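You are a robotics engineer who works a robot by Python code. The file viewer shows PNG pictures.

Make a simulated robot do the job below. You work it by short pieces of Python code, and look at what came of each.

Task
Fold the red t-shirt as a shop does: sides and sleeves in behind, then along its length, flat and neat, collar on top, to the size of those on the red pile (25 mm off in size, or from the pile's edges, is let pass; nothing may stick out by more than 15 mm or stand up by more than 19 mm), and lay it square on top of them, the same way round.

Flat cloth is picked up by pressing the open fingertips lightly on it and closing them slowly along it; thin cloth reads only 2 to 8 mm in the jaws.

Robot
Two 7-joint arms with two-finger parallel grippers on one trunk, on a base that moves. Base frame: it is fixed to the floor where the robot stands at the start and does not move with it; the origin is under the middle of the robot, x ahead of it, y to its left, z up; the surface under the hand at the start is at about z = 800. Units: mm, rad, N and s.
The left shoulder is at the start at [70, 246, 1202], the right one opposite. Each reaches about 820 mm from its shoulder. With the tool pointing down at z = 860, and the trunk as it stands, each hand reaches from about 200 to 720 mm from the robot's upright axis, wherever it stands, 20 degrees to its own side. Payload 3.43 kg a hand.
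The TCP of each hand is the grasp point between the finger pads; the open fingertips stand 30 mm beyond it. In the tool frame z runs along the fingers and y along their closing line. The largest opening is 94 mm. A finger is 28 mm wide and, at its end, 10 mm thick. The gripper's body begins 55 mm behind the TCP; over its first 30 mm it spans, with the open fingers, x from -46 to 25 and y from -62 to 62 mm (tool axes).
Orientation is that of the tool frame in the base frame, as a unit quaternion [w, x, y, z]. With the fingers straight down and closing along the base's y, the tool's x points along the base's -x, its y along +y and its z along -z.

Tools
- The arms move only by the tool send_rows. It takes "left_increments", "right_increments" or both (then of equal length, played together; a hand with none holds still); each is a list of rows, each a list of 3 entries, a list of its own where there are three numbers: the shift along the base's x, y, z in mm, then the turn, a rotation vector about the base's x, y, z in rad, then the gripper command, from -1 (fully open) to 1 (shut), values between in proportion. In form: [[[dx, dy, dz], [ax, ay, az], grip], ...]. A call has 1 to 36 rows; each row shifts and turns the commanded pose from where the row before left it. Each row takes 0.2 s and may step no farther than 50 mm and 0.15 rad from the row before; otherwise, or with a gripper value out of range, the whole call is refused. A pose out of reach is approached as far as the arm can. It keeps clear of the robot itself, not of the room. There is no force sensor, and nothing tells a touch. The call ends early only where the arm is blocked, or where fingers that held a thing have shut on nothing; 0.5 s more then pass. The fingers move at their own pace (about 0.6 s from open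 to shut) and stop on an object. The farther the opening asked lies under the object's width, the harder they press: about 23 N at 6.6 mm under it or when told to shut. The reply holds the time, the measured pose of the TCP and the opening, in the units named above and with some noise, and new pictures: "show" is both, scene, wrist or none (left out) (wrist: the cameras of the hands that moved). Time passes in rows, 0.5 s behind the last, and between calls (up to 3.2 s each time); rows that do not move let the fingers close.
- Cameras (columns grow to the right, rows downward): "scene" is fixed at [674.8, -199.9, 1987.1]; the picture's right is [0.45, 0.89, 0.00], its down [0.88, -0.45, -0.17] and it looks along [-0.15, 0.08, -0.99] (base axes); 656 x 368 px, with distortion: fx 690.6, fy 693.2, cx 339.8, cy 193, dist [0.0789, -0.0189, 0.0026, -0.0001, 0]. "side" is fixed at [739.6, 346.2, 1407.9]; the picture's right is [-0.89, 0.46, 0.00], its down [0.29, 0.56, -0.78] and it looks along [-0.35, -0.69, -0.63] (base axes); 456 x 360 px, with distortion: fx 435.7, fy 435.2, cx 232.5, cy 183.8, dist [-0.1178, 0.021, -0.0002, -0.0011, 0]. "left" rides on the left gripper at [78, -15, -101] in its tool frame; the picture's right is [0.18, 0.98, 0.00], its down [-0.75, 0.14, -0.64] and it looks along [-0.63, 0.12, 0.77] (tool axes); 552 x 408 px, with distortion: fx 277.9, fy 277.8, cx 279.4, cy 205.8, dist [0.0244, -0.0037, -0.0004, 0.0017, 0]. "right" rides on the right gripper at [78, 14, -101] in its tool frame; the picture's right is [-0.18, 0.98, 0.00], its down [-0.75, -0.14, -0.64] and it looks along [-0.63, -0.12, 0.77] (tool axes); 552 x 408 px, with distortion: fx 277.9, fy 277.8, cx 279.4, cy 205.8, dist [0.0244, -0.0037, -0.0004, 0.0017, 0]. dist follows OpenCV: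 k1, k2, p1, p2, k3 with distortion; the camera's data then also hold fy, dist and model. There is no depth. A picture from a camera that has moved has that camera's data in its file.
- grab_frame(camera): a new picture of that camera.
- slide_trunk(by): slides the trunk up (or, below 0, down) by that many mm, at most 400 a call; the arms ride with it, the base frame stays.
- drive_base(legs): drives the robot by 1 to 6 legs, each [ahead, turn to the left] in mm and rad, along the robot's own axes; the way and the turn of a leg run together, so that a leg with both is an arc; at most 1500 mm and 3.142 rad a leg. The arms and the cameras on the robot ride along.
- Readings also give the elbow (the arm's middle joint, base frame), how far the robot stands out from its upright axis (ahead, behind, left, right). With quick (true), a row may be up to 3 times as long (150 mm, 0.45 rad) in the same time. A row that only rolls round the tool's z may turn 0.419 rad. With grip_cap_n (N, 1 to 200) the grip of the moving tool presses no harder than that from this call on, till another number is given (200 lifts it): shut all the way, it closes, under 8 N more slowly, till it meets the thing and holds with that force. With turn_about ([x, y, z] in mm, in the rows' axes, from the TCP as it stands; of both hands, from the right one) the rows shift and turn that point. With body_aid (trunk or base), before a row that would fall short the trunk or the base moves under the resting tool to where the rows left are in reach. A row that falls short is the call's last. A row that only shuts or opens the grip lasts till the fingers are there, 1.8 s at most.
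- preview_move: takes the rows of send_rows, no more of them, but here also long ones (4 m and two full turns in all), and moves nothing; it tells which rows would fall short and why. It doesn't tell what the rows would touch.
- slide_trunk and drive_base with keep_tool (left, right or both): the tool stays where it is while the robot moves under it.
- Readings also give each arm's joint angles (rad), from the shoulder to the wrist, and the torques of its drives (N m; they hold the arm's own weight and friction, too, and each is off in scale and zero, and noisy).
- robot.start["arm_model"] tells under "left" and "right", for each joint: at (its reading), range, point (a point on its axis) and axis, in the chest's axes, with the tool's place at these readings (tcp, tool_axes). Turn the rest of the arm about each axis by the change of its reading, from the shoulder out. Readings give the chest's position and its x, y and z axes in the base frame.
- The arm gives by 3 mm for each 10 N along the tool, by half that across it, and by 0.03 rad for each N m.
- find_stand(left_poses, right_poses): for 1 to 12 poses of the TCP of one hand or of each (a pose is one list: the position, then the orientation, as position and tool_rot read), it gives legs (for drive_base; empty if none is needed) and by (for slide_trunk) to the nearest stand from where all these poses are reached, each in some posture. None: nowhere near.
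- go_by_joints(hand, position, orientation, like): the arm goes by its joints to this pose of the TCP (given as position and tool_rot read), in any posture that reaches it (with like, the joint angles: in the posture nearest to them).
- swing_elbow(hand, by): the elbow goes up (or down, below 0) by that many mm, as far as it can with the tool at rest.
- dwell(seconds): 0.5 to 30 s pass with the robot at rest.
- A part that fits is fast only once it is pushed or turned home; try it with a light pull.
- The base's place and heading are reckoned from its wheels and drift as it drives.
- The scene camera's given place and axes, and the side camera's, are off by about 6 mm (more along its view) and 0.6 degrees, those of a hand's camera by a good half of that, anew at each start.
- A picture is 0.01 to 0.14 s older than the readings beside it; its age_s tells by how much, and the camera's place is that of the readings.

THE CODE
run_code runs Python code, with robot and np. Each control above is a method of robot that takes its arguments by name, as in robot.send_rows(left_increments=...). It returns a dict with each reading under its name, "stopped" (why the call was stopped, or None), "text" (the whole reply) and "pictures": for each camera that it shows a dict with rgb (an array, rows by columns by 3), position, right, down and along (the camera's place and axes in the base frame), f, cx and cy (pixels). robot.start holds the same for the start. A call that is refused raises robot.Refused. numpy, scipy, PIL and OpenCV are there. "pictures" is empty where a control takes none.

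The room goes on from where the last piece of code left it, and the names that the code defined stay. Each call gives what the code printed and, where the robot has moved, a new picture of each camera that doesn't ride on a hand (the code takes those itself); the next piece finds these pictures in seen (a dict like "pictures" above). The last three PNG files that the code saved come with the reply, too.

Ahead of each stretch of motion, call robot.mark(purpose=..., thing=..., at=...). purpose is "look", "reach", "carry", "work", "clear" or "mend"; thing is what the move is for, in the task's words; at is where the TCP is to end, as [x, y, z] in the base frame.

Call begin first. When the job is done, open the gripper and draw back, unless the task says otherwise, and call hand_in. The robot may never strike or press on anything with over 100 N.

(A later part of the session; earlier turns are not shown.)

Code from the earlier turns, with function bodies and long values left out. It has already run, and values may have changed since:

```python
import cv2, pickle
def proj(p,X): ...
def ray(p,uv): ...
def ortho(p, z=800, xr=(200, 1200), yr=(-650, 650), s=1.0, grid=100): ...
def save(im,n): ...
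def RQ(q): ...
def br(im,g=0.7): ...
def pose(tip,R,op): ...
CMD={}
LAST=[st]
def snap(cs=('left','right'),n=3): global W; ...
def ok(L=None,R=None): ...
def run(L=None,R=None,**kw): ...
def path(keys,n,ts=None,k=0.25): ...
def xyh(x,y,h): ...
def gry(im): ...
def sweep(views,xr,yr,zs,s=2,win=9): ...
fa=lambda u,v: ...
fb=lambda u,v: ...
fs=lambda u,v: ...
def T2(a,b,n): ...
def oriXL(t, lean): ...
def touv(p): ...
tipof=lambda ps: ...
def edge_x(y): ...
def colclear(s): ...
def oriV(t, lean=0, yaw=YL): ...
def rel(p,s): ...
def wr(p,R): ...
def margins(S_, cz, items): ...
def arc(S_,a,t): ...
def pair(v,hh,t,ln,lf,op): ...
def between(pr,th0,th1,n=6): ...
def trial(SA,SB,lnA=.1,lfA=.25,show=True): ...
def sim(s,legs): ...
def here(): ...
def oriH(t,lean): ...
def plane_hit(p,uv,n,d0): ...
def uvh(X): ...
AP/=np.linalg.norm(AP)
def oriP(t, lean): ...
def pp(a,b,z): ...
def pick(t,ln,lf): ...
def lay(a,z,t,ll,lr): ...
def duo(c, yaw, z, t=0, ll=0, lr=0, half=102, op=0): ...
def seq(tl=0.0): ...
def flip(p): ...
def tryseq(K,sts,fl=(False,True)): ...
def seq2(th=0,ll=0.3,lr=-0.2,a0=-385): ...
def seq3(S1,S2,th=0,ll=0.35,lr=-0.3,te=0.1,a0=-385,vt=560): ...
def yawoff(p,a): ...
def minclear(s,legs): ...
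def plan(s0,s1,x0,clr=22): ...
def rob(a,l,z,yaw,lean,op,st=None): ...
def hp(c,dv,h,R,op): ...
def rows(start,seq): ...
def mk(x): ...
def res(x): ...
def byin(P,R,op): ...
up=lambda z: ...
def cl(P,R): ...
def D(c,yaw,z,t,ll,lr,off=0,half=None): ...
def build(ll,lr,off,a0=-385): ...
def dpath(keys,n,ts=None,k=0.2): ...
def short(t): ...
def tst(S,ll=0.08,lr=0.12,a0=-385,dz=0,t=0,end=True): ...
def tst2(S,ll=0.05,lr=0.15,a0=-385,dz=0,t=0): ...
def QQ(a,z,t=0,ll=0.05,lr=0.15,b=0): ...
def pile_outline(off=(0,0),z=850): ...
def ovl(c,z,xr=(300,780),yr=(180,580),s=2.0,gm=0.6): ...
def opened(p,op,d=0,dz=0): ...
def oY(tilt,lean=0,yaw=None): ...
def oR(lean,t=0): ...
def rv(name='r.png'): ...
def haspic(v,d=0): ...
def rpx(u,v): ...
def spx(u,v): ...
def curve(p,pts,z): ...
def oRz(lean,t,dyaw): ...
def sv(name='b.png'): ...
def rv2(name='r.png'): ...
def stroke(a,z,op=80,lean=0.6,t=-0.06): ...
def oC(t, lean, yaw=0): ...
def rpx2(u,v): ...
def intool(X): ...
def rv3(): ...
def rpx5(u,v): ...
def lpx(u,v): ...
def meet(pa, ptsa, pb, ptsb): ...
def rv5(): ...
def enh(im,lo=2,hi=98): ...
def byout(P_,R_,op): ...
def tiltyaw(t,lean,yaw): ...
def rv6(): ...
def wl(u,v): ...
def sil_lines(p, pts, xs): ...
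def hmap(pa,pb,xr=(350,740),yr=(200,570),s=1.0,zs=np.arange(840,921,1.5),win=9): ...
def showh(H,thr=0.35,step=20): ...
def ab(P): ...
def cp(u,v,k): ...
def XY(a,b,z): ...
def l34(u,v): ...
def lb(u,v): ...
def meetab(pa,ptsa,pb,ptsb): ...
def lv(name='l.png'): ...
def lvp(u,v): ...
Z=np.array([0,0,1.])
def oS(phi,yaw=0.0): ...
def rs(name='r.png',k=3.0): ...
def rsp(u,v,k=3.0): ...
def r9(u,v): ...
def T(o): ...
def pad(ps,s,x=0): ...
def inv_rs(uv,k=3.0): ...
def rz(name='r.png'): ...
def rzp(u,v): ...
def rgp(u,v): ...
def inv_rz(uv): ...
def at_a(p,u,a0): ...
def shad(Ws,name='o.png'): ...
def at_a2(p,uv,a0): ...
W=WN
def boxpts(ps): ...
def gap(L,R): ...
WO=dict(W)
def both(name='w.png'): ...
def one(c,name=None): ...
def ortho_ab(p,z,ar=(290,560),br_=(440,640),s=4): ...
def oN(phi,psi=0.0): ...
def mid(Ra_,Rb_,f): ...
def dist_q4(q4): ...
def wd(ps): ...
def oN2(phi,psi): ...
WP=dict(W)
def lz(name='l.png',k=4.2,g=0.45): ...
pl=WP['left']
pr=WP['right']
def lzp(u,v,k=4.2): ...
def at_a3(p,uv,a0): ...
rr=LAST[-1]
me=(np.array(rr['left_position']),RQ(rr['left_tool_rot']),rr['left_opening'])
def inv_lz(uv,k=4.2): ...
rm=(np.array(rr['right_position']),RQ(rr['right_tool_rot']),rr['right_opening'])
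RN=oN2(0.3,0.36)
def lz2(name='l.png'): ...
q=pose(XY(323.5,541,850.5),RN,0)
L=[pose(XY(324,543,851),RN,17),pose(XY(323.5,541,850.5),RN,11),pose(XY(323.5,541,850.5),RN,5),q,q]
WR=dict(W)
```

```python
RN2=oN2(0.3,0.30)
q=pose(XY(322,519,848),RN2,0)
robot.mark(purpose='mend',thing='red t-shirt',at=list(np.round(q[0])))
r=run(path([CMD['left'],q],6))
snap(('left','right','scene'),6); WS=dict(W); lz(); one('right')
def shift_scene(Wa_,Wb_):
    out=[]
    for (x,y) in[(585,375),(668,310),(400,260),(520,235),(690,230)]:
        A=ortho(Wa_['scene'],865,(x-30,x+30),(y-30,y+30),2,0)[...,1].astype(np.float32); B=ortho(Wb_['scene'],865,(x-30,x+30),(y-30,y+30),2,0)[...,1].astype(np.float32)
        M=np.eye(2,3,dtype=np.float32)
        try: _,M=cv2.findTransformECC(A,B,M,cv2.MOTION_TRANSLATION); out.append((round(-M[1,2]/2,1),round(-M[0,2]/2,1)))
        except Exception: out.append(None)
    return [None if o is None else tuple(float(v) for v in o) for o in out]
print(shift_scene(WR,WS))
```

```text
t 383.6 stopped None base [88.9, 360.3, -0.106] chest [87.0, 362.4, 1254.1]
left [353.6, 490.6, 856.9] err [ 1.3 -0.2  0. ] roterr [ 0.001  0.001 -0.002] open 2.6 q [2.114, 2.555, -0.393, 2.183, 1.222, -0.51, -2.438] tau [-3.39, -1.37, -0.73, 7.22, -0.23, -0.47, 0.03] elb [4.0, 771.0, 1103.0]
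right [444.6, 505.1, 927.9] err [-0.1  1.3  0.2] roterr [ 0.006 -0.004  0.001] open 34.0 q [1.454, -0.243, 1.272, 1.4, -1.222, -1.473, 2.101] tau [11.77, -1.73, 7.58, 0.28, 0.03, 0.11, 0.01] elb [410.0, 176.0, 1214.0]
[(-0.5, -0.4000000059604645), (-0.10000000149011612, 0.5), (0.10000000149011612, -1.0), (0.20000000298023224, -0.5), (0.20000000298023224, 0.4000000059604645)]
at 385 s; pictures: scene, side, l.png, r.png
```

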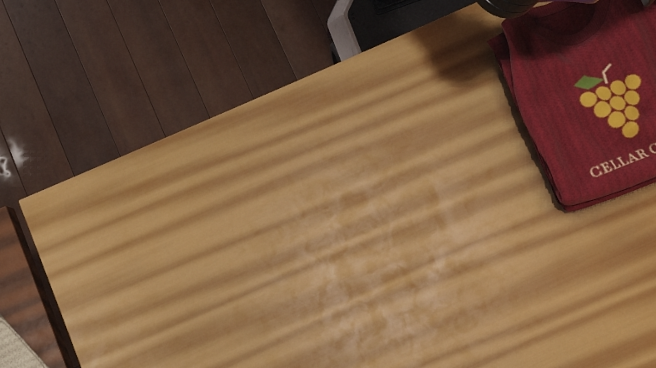

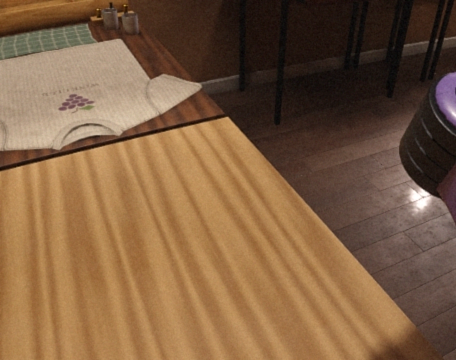

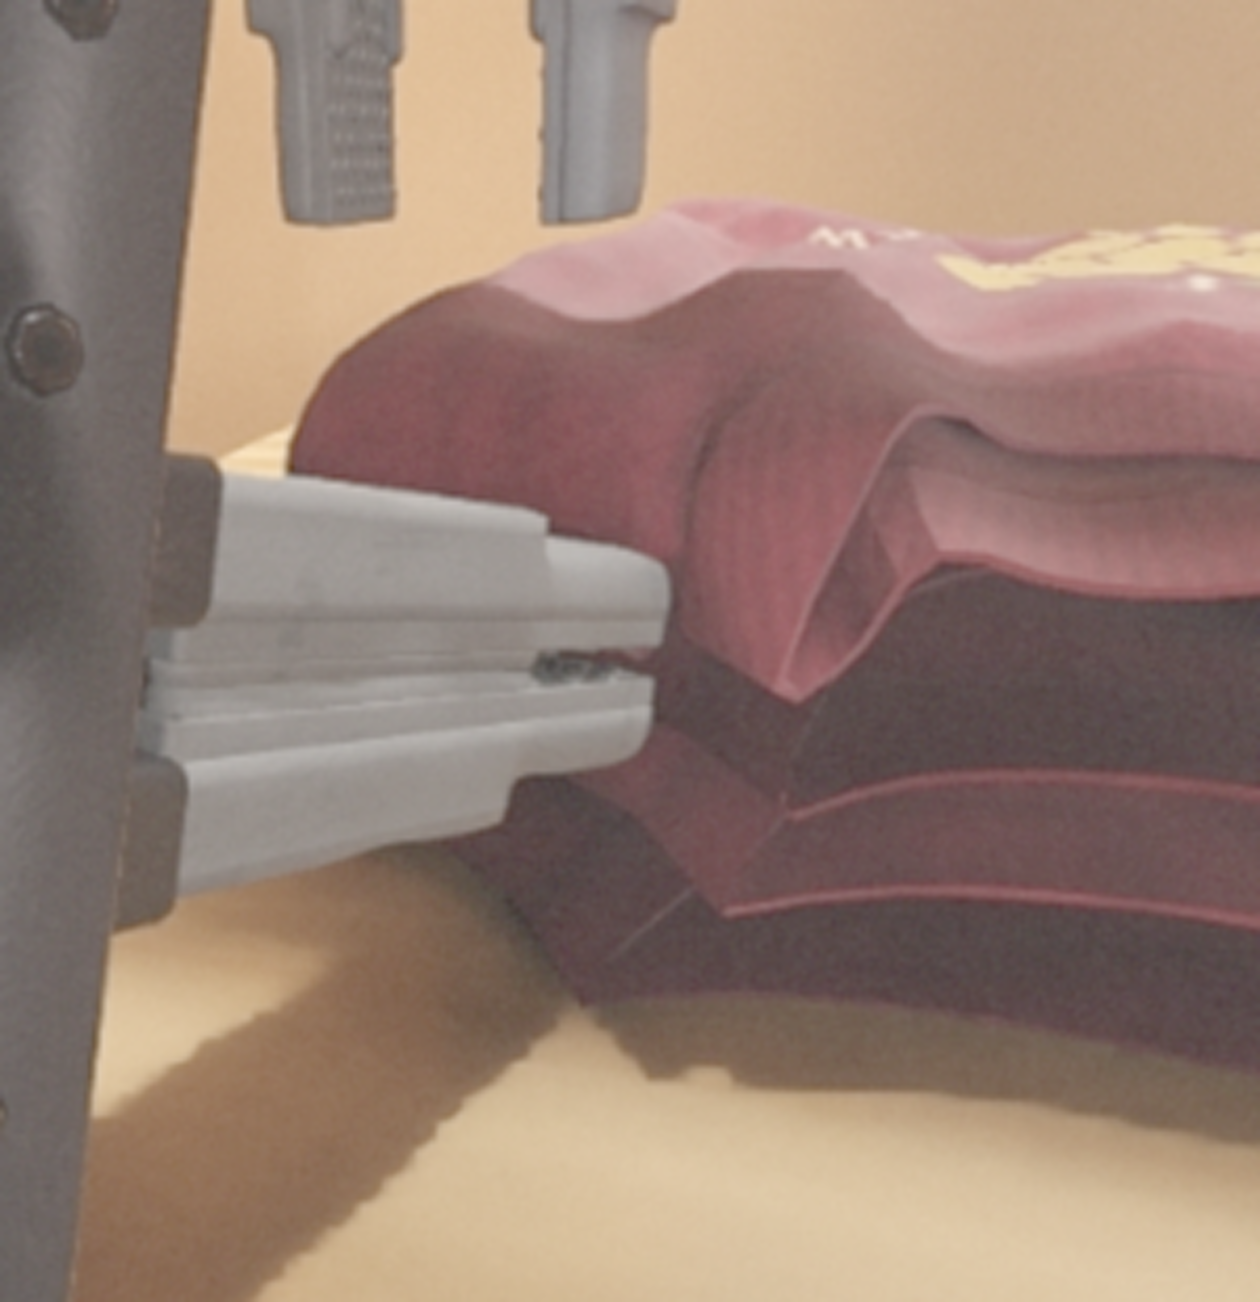

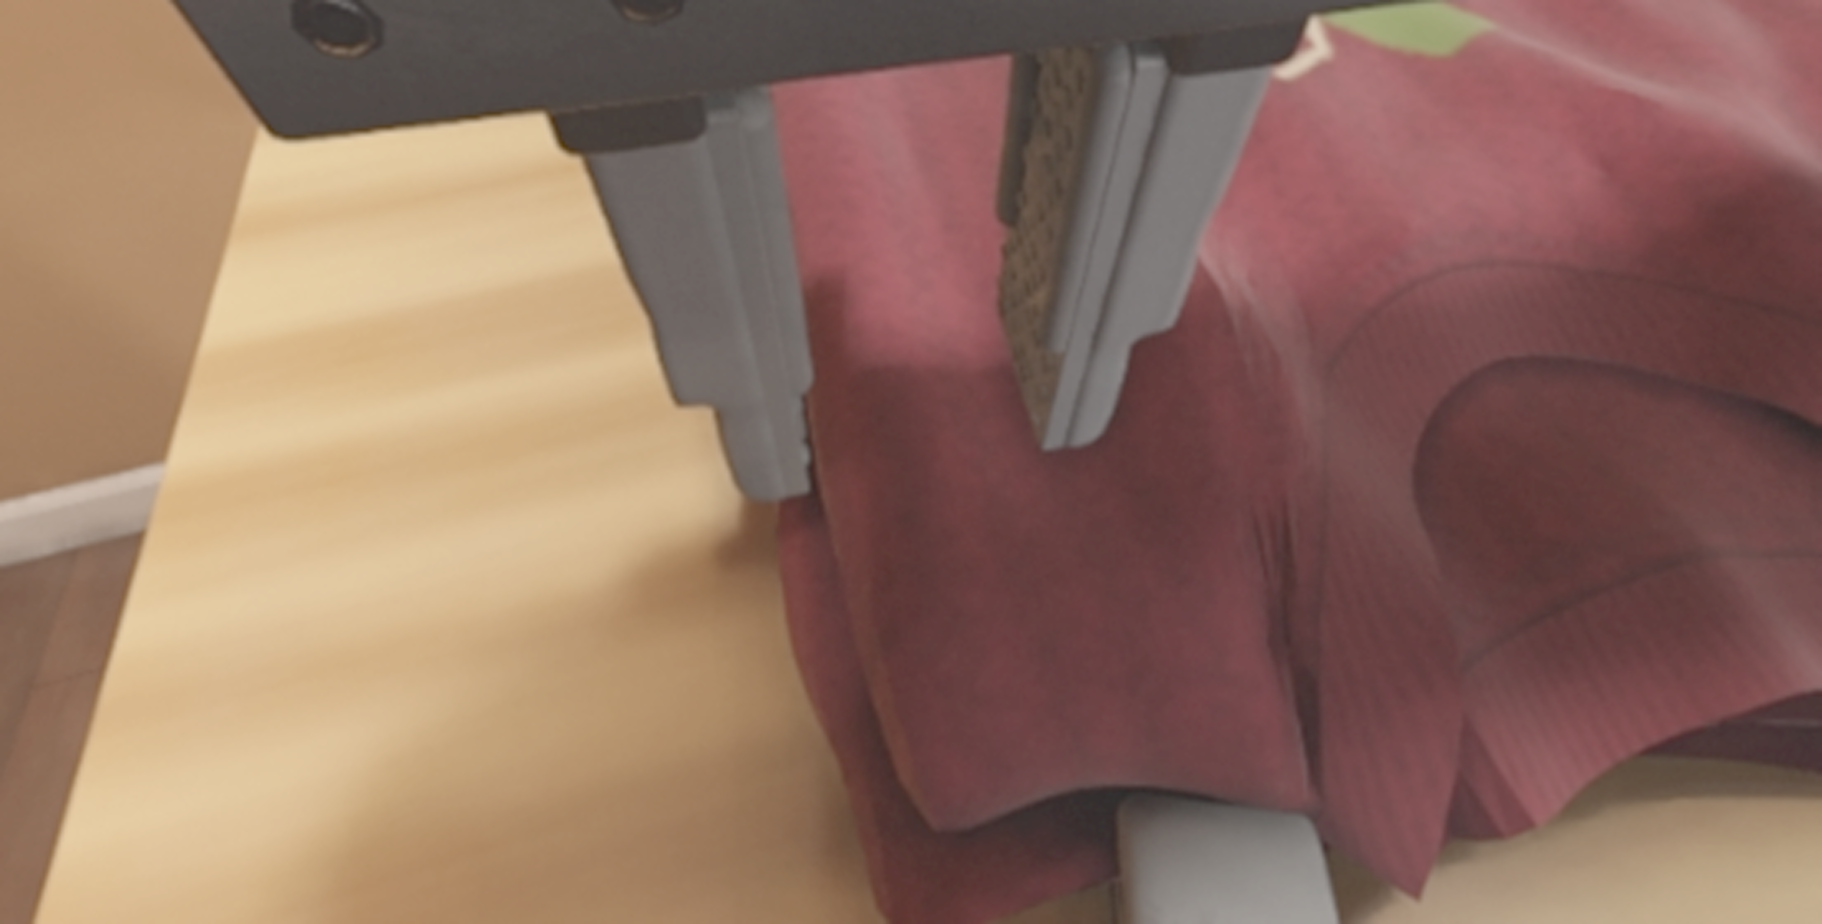

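```python
q=pose(XY(321,507,848),RN2,0)
robot.mark(purpose='mend',thing='red t-shirt',at=list(np.round(q[0])))
r=run(path([CMD['left'],q],4))
snap(('left','right','scene'),6); WT=dict(W); lz(); one('right'); print(shift_scene(WR,WT))
save(np.hstack([ortho_ab(WO['right'],855,(290,460),(440,620),5),ortho_ab(WT['right'],855,(290,460),(440,620),5)]),'o.png')
```

```text
t 386.1 stopped None base [88.9, 360.3, -0.106] chest [87.0, 362.4, 1253.2]
left [351.0, 479.4, 857.1] err [1.  0.4 0.2] roterr [ 0.001  0.001 -0.002] open 2.6 q [2.168, 2.506, -0.476, 2.183, 1.36, -0.585, -2.529] tau [-3.04, -1.38, -0.91, 7.71, -0.29, -0.38, 0.03] elb [17.0, 779.0, 1096.0]
right [444.5, 505.2, 927.6] err [-0.2  1.4 -0.1] roterr [ 0.006 -0.004  0.001] open 34.0 q [1.456, -0.243, 1.274, 1.401, -1.222, -1.475, 2.101] tau [12.95, -1.11, 8.08, 0.7, 0.2, 0.01, 0.05] elb [410.0, 176.0, 1213.0]
[(-1.0, -1.100000023841858), (-0.4000000059604645, 1.100000023841858), (0.20000000298023224, -1.7999999523162842), (0.800000011920929, -0.8999999761581421), (0.20000000298023224, 0.800000011920929)]
at 387 s; pictures: scene, side, l.png, r.png, o.png
```

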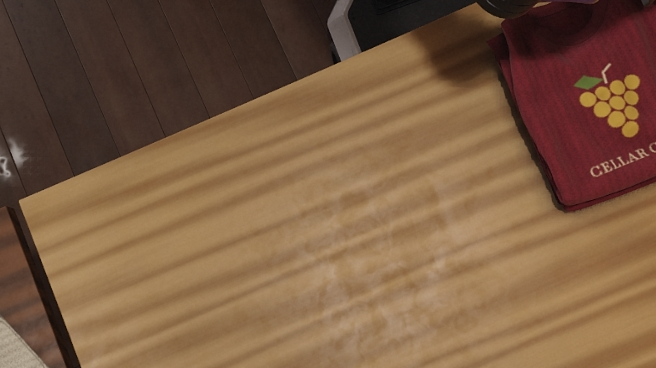

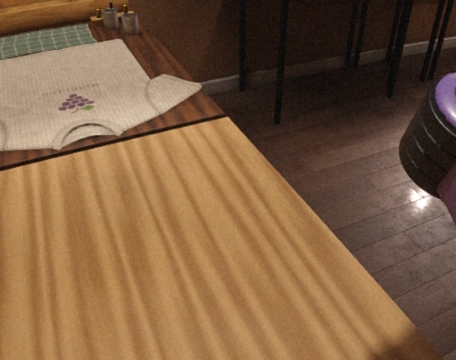

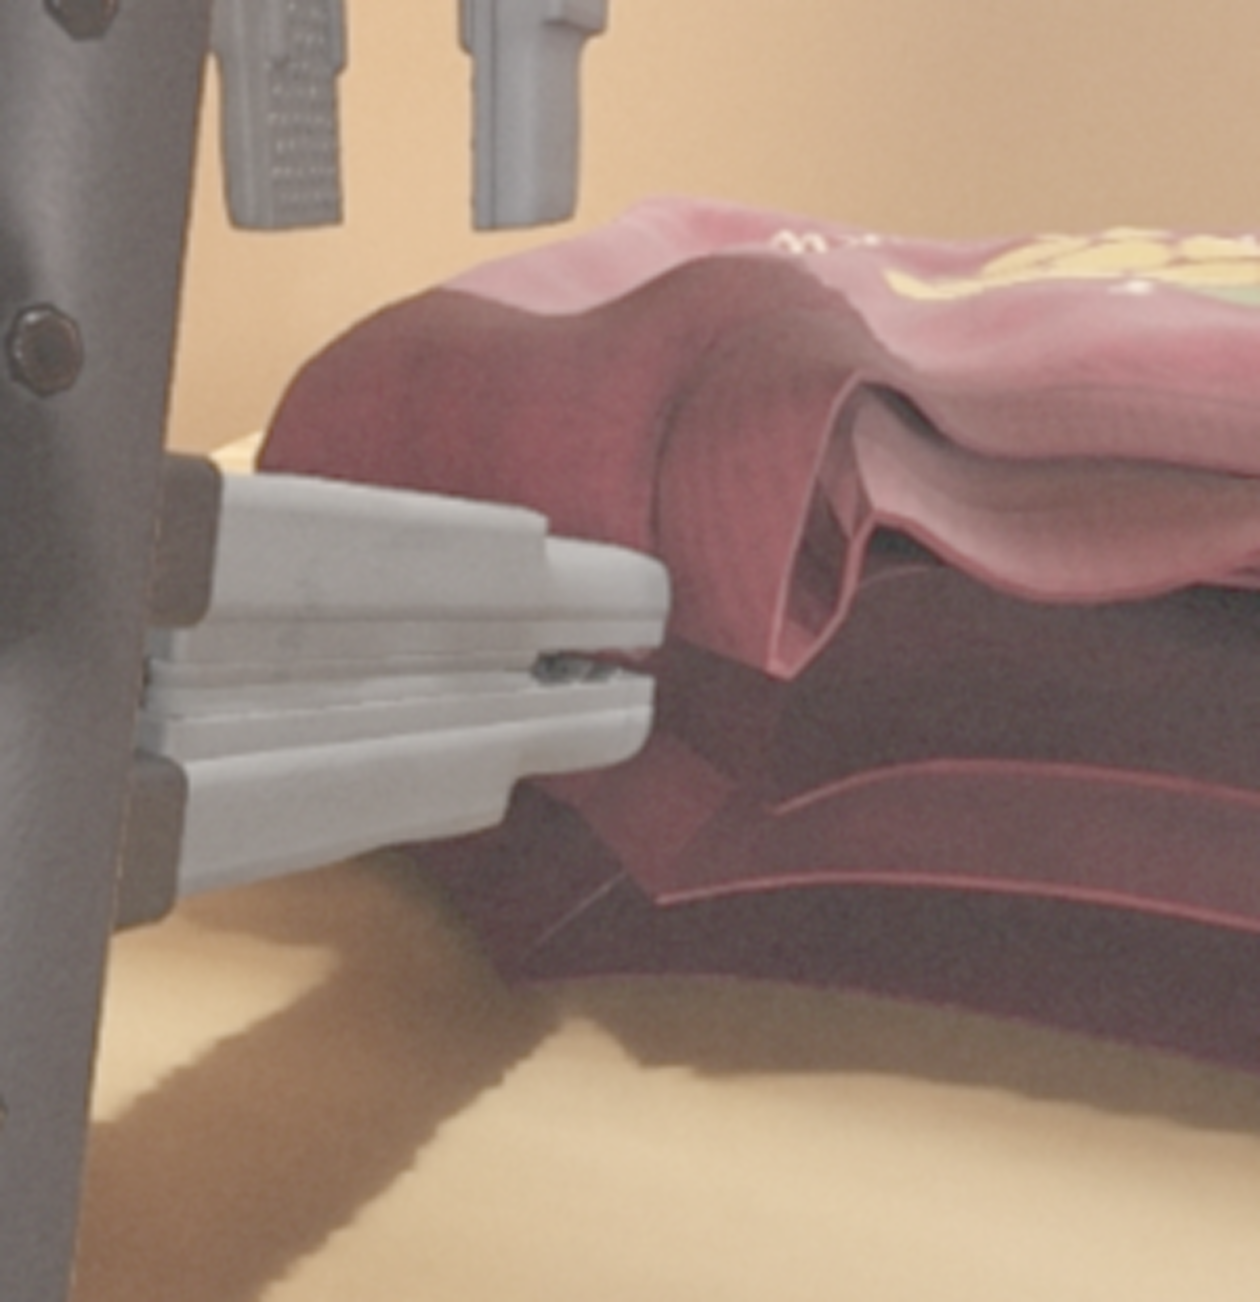

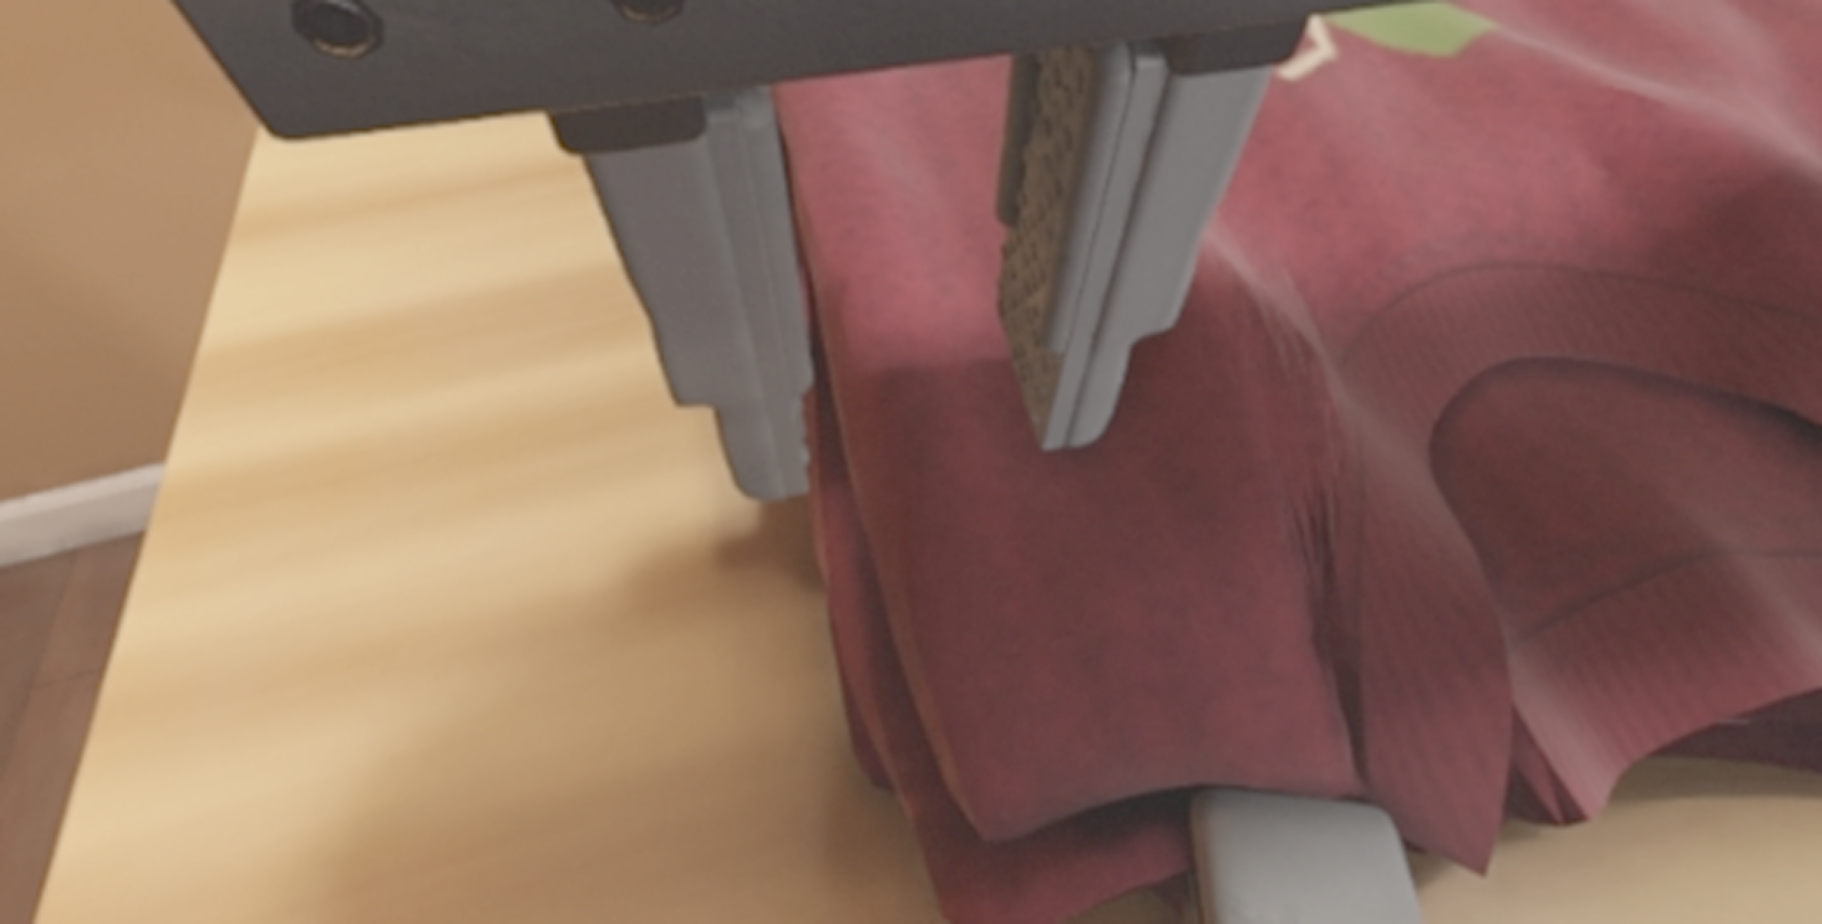

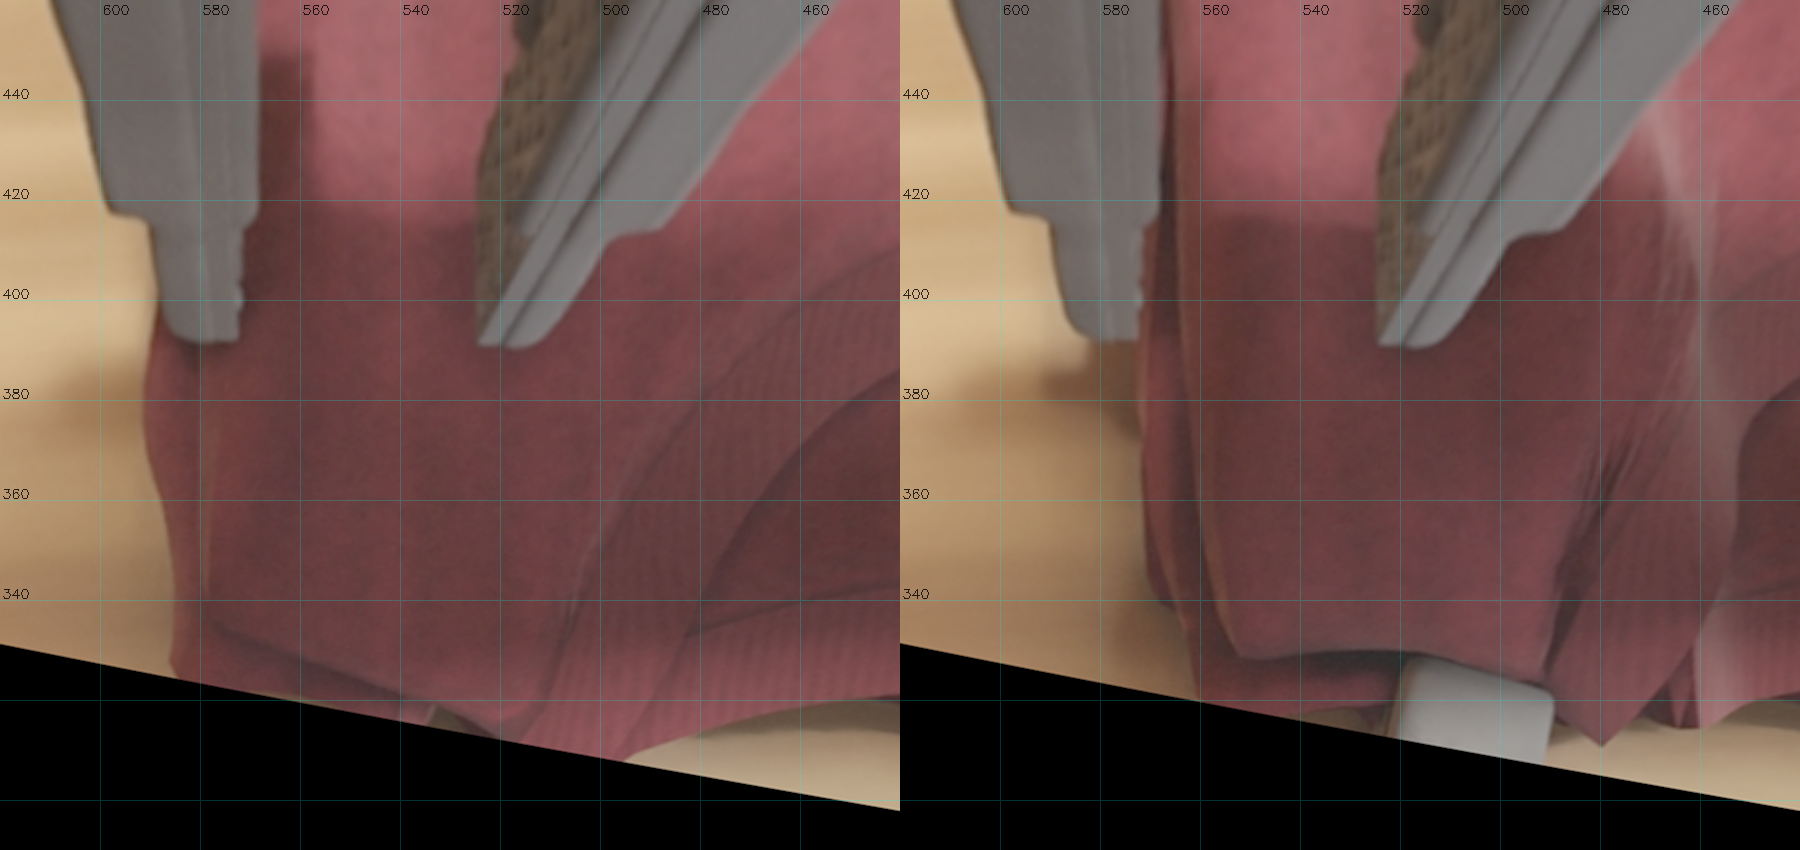

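```python
q=pose(XY(284,520,858),RN2,16)
robot.mark(purpose='clear',thing='red t-shirt',at=list(np.round(q[0])))
L=[pose(XY(321,507,848),RN2,14),pose(XY(320,507,848),RN2,14)]
L+=path([L[-1],pose(XY(305,511,848),RN2,14),q],7)
r=run(L)
snap(('left','right','scene'),6); WU=dict(W); lz(); one('right'); print(shift_scene(WR,WU))
save(np.hstack([ortho_ab(WO['right'],855,(290,460),(440,620),5),ortho_ab(WU['right'],855,(290,460),(440,620),5)]),'o.png')
```

```text
t 390.0 stopped None base [88.9, 360.3, -0.106] chest [86.9, 362.2, 1254.3]
left [315.6, 495.2, 867.2] err [ 0.9 -0.9  0.3] roterr [ 0.003  0.001 -0.003] open 16.5 q [2.11, 2.34, -0.55, 2.217, 1.419, -0.796, -2.431] tau [-4.18, -2.01, -0.56, 7.31, -0.54, -0.56, 0.1] elb [37.0, 814.0, 1123.0]
right [444.4, 505.0, 927.7] err [-0.3  1.2  0. ] roterr [ 0.006 -0.004  0.001] open 34.0 q [1.454, -0.243, 1.272, 1.4, -1.223, -1.473, 2.1] tau [12.63, -1.61, 7.62, 0.58, 0.09, 0.05, 0.08] elb [410.0, 176.0, 1214.0]
[(-0.800000011920929, 0.30000001192092896), (-0.30000001192092896, 0.699999988079071), (-0.10000000149011612, -1.0), (-0.10000000149011612, -0.10000000149011612), (0.0, 0.4000000059604645)]
at 391 s; pictures: scene, side, l.png, r.png, o.png
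```

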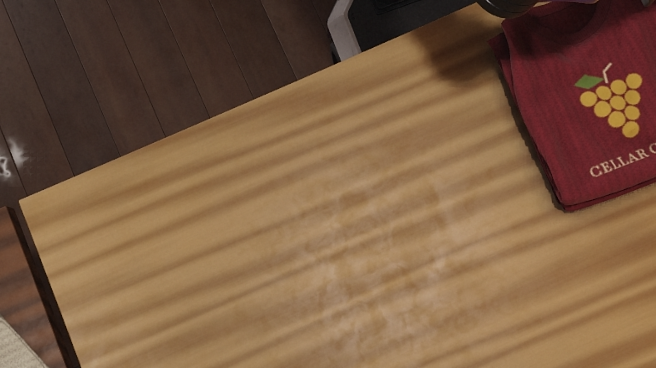

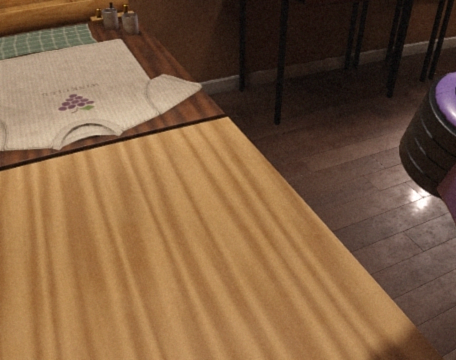

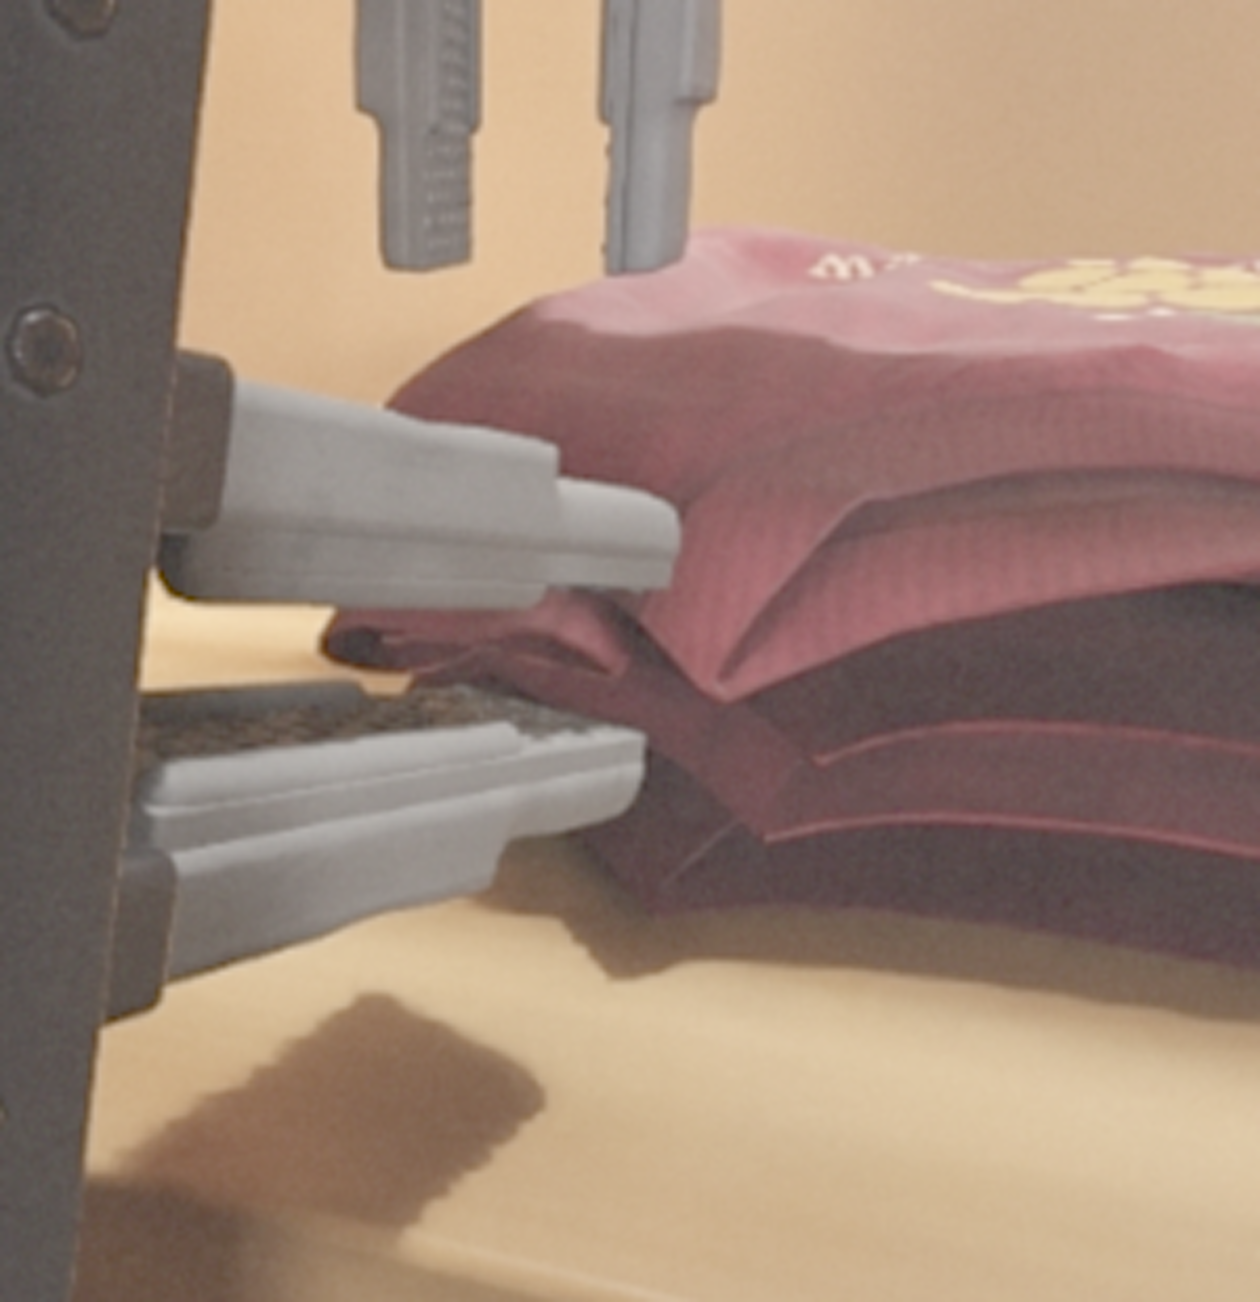

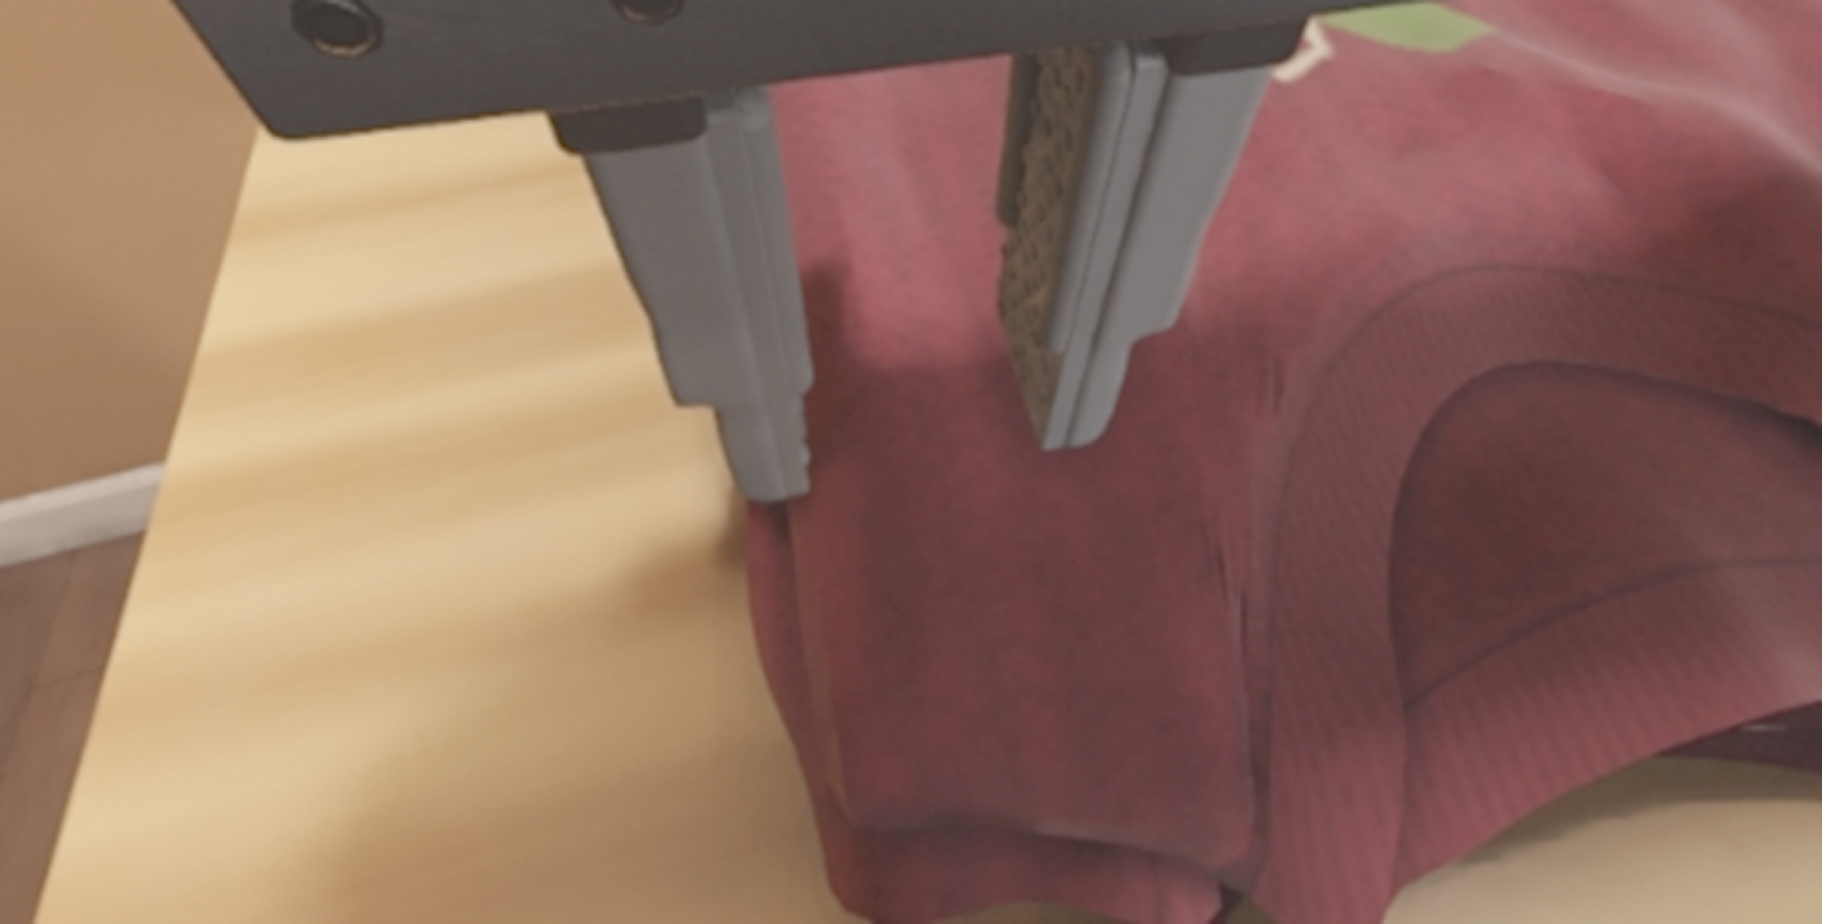

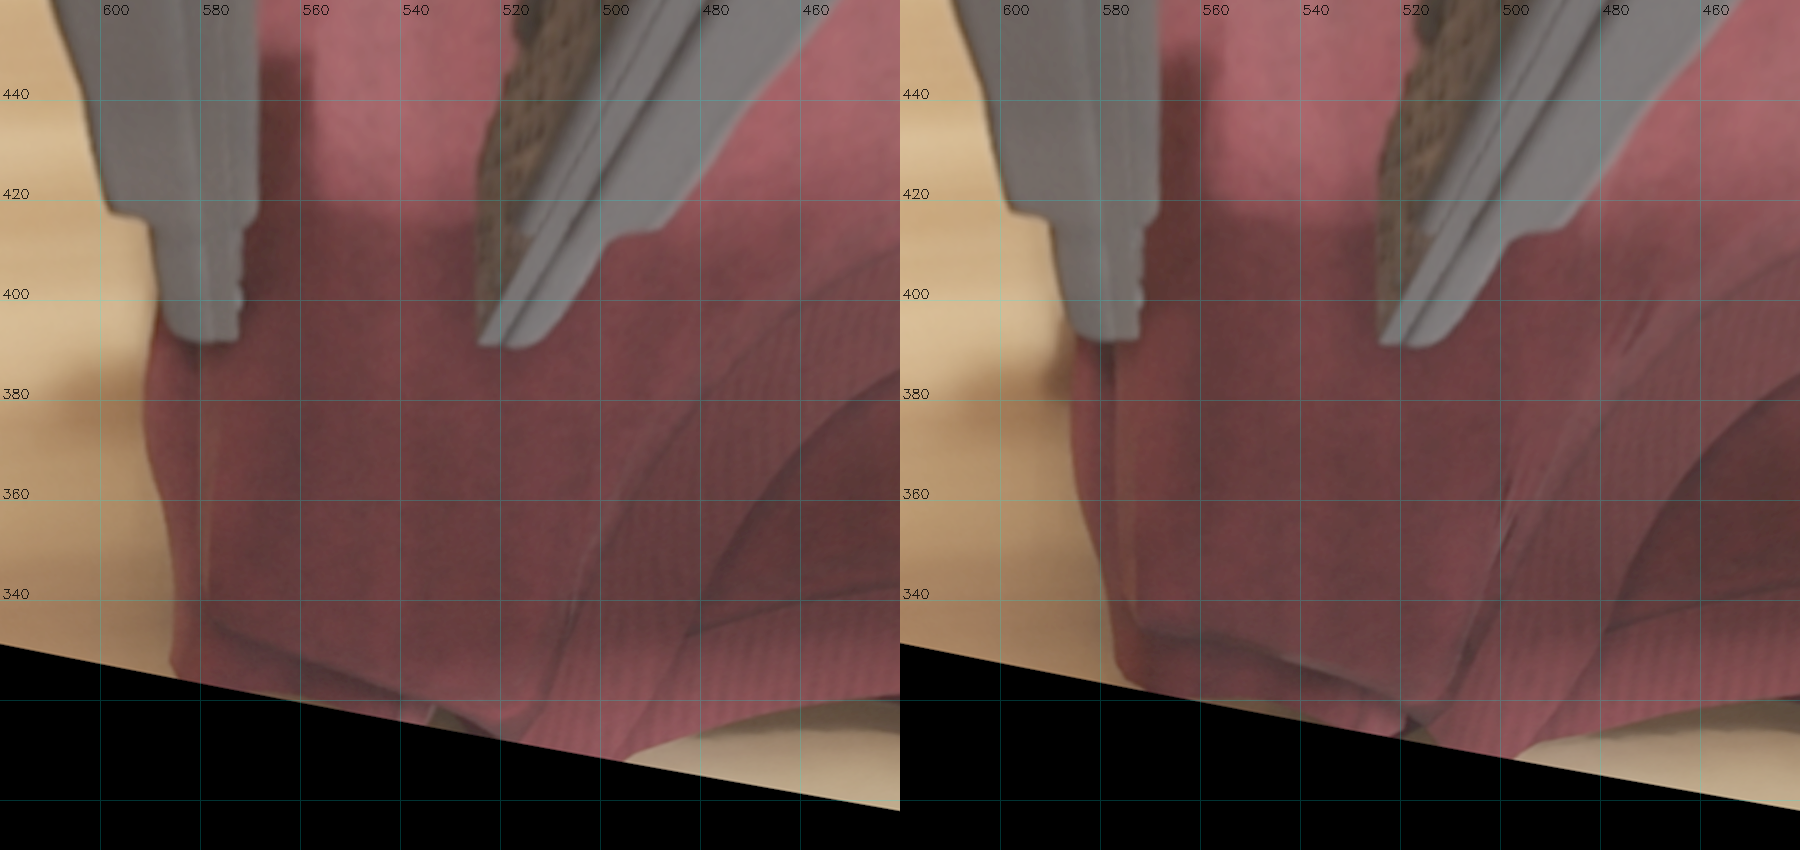

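```python
pl=WU['left']
save(cv2.resize(br(np.rot90(pl['rgb'][90:240,245:325],-1).copy(),0.4),None,fx=12,fy=12,interpolation=cv2.INTER_CUBIC),'l.png')
for nm,u,aa in [('flap corner',(622,675),(310,314)),('flap top',(545,637),(316,320)),('flap low',(480,650),(320,325)),('fold',(322,645),(322,328)),('collar pt',(722,700),(299,304)),('shoulder',(620,595),(318,322))]:
    print(nm,[at_a3(pl,lzp(*u),a0) for a0 in aa])
pr=WU['right']
for z in(845,855): print(z,[ab(plane_hit(pr,rpx2(*u),Z,z)).tolist() for u in[(1222,905),(1205,922),(1110,905),(1030,903),(950,915),(870,922)]])
```

```text
flap corner [([310.0, 518.0], 842.6), ([314.0, 518.9], 840.9)]
flap top [([316.0, 531.9], 845.3), ([320.0, 533.1], 843.7)]
flap low [([320.0, 544.6], 840.2), ([325.0, 546.5], 838.2)]
fold [([322.0, 576.1], 837.4), ([328.0, 579.4], 834.8)]
collar pt [([299.0, 501.5], 845.1), ([304.0, 502.3], 842.9)]
shoulder [([318.0, 520.3], 852.6), ([322.0, 521.2], 851.2)]
845 [[314.7, 516.8], [313.1, 520.3], [317.9, 534.1], [320.5, 546.5], [321.4, 559.4], [322.9, 572.1]]
855 [[314.4, 519.2], [312.9, 522.5], [317.4, 535.6], [319.9, 547.3], [320.7, 559.5], [322.2, 571.5]]
at 391 s; pictures: l.png
```

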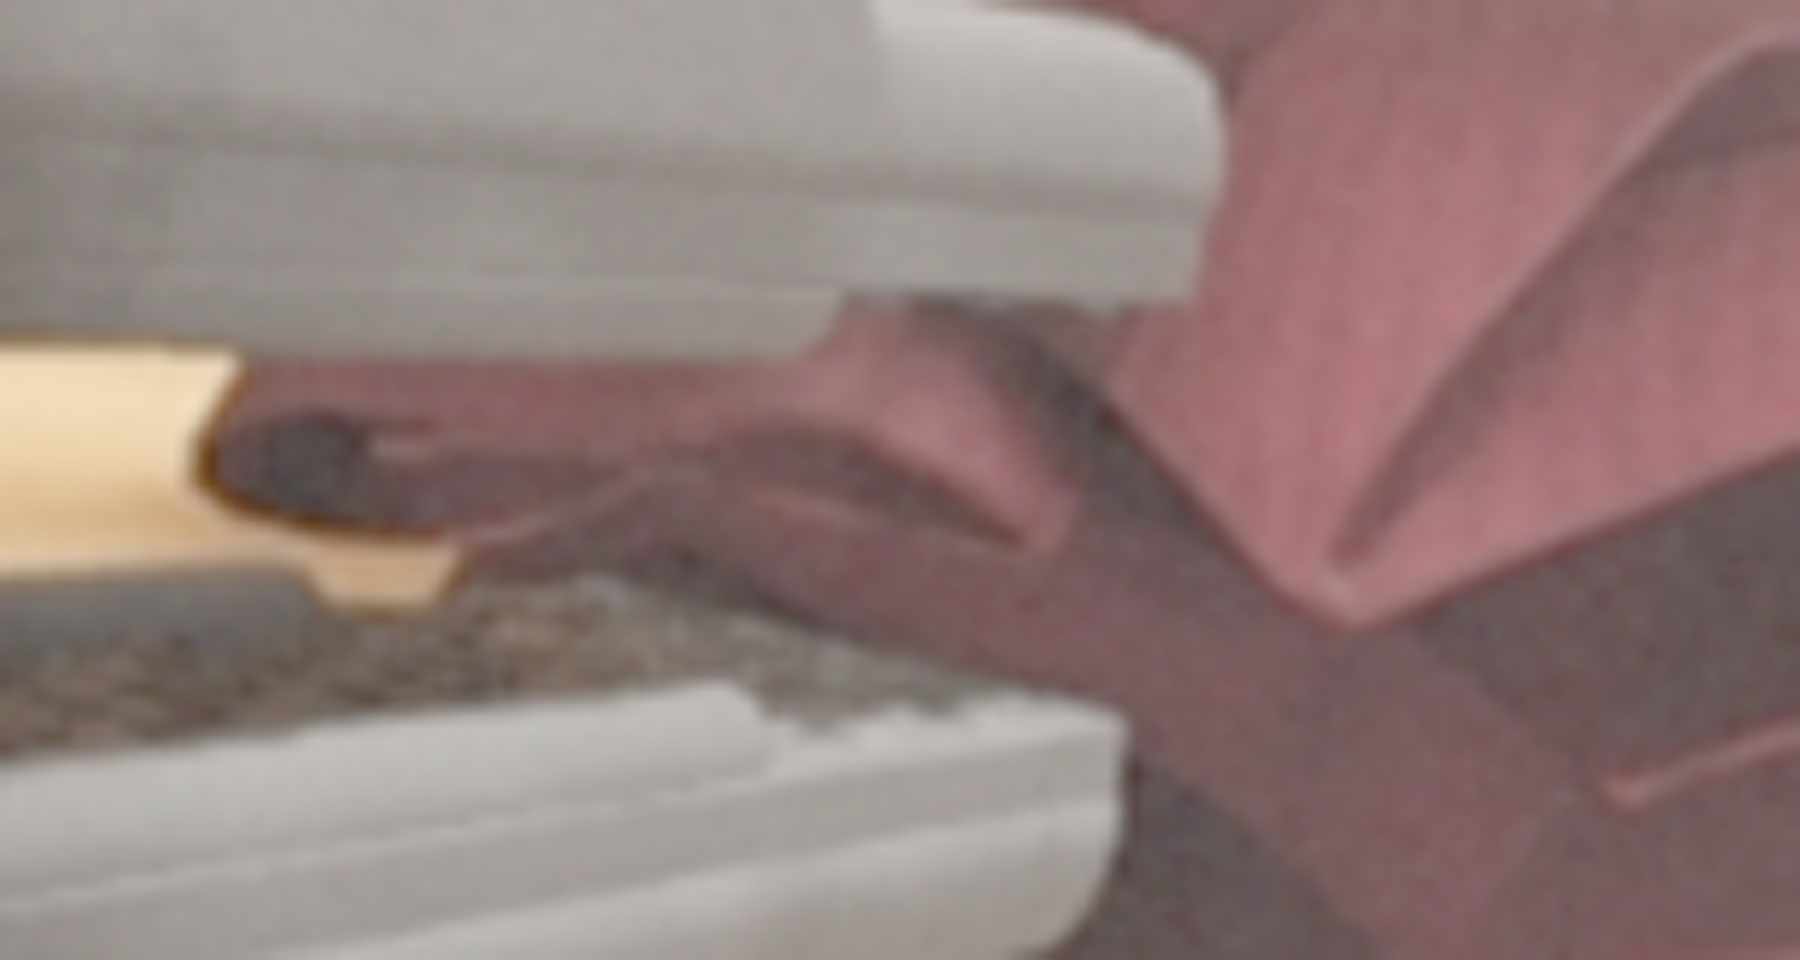

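```python
q=pose(XY(324,530,843),RN2,15)
robot.mark(purpose='mend',thing='red t-shirt',at=list(np.round(q[0])))
r=run(path([CMD['left'],pose(XY(302,531,845),RN2,15),q],7))
snap(('left','right'),6); lz2('l0.png'); one('right','r0.png')
```

```text
t 392.4 stopped None base [88.9, 360.3, -0.106] chest [86.9, 362.3, 1254.3]
left [356.3, 501.5, 852.2] err [ 0.8 -0.   0.3] roterr [ 0.003  0.001 -0.003] open 16.5 q [2.211, 2.368, -0.504, 2.168, 1.466, -0.688, -2.457] tau [-2.44, -1.34, 0.44, 7.49, -0.33, -0.42, 0.02] elb [47.0, 807.0, 1104.0]
right [444.5, 505.0, 927.7] err [-0.2  1.2  0. ] roterr [ 0.006 -0.004  0.001] open 34.0 q [1.454, -0.243, 1.272, 1.4, -1.223, -1.473, 2.1] tau [12.24, -1.55, 7.74, 0.51, 0.1, 0.06, 0.05] elb [410.0, 176.0, 1214.0]
at 392 s; pictures: scene, side, l0.png, r0.png
```

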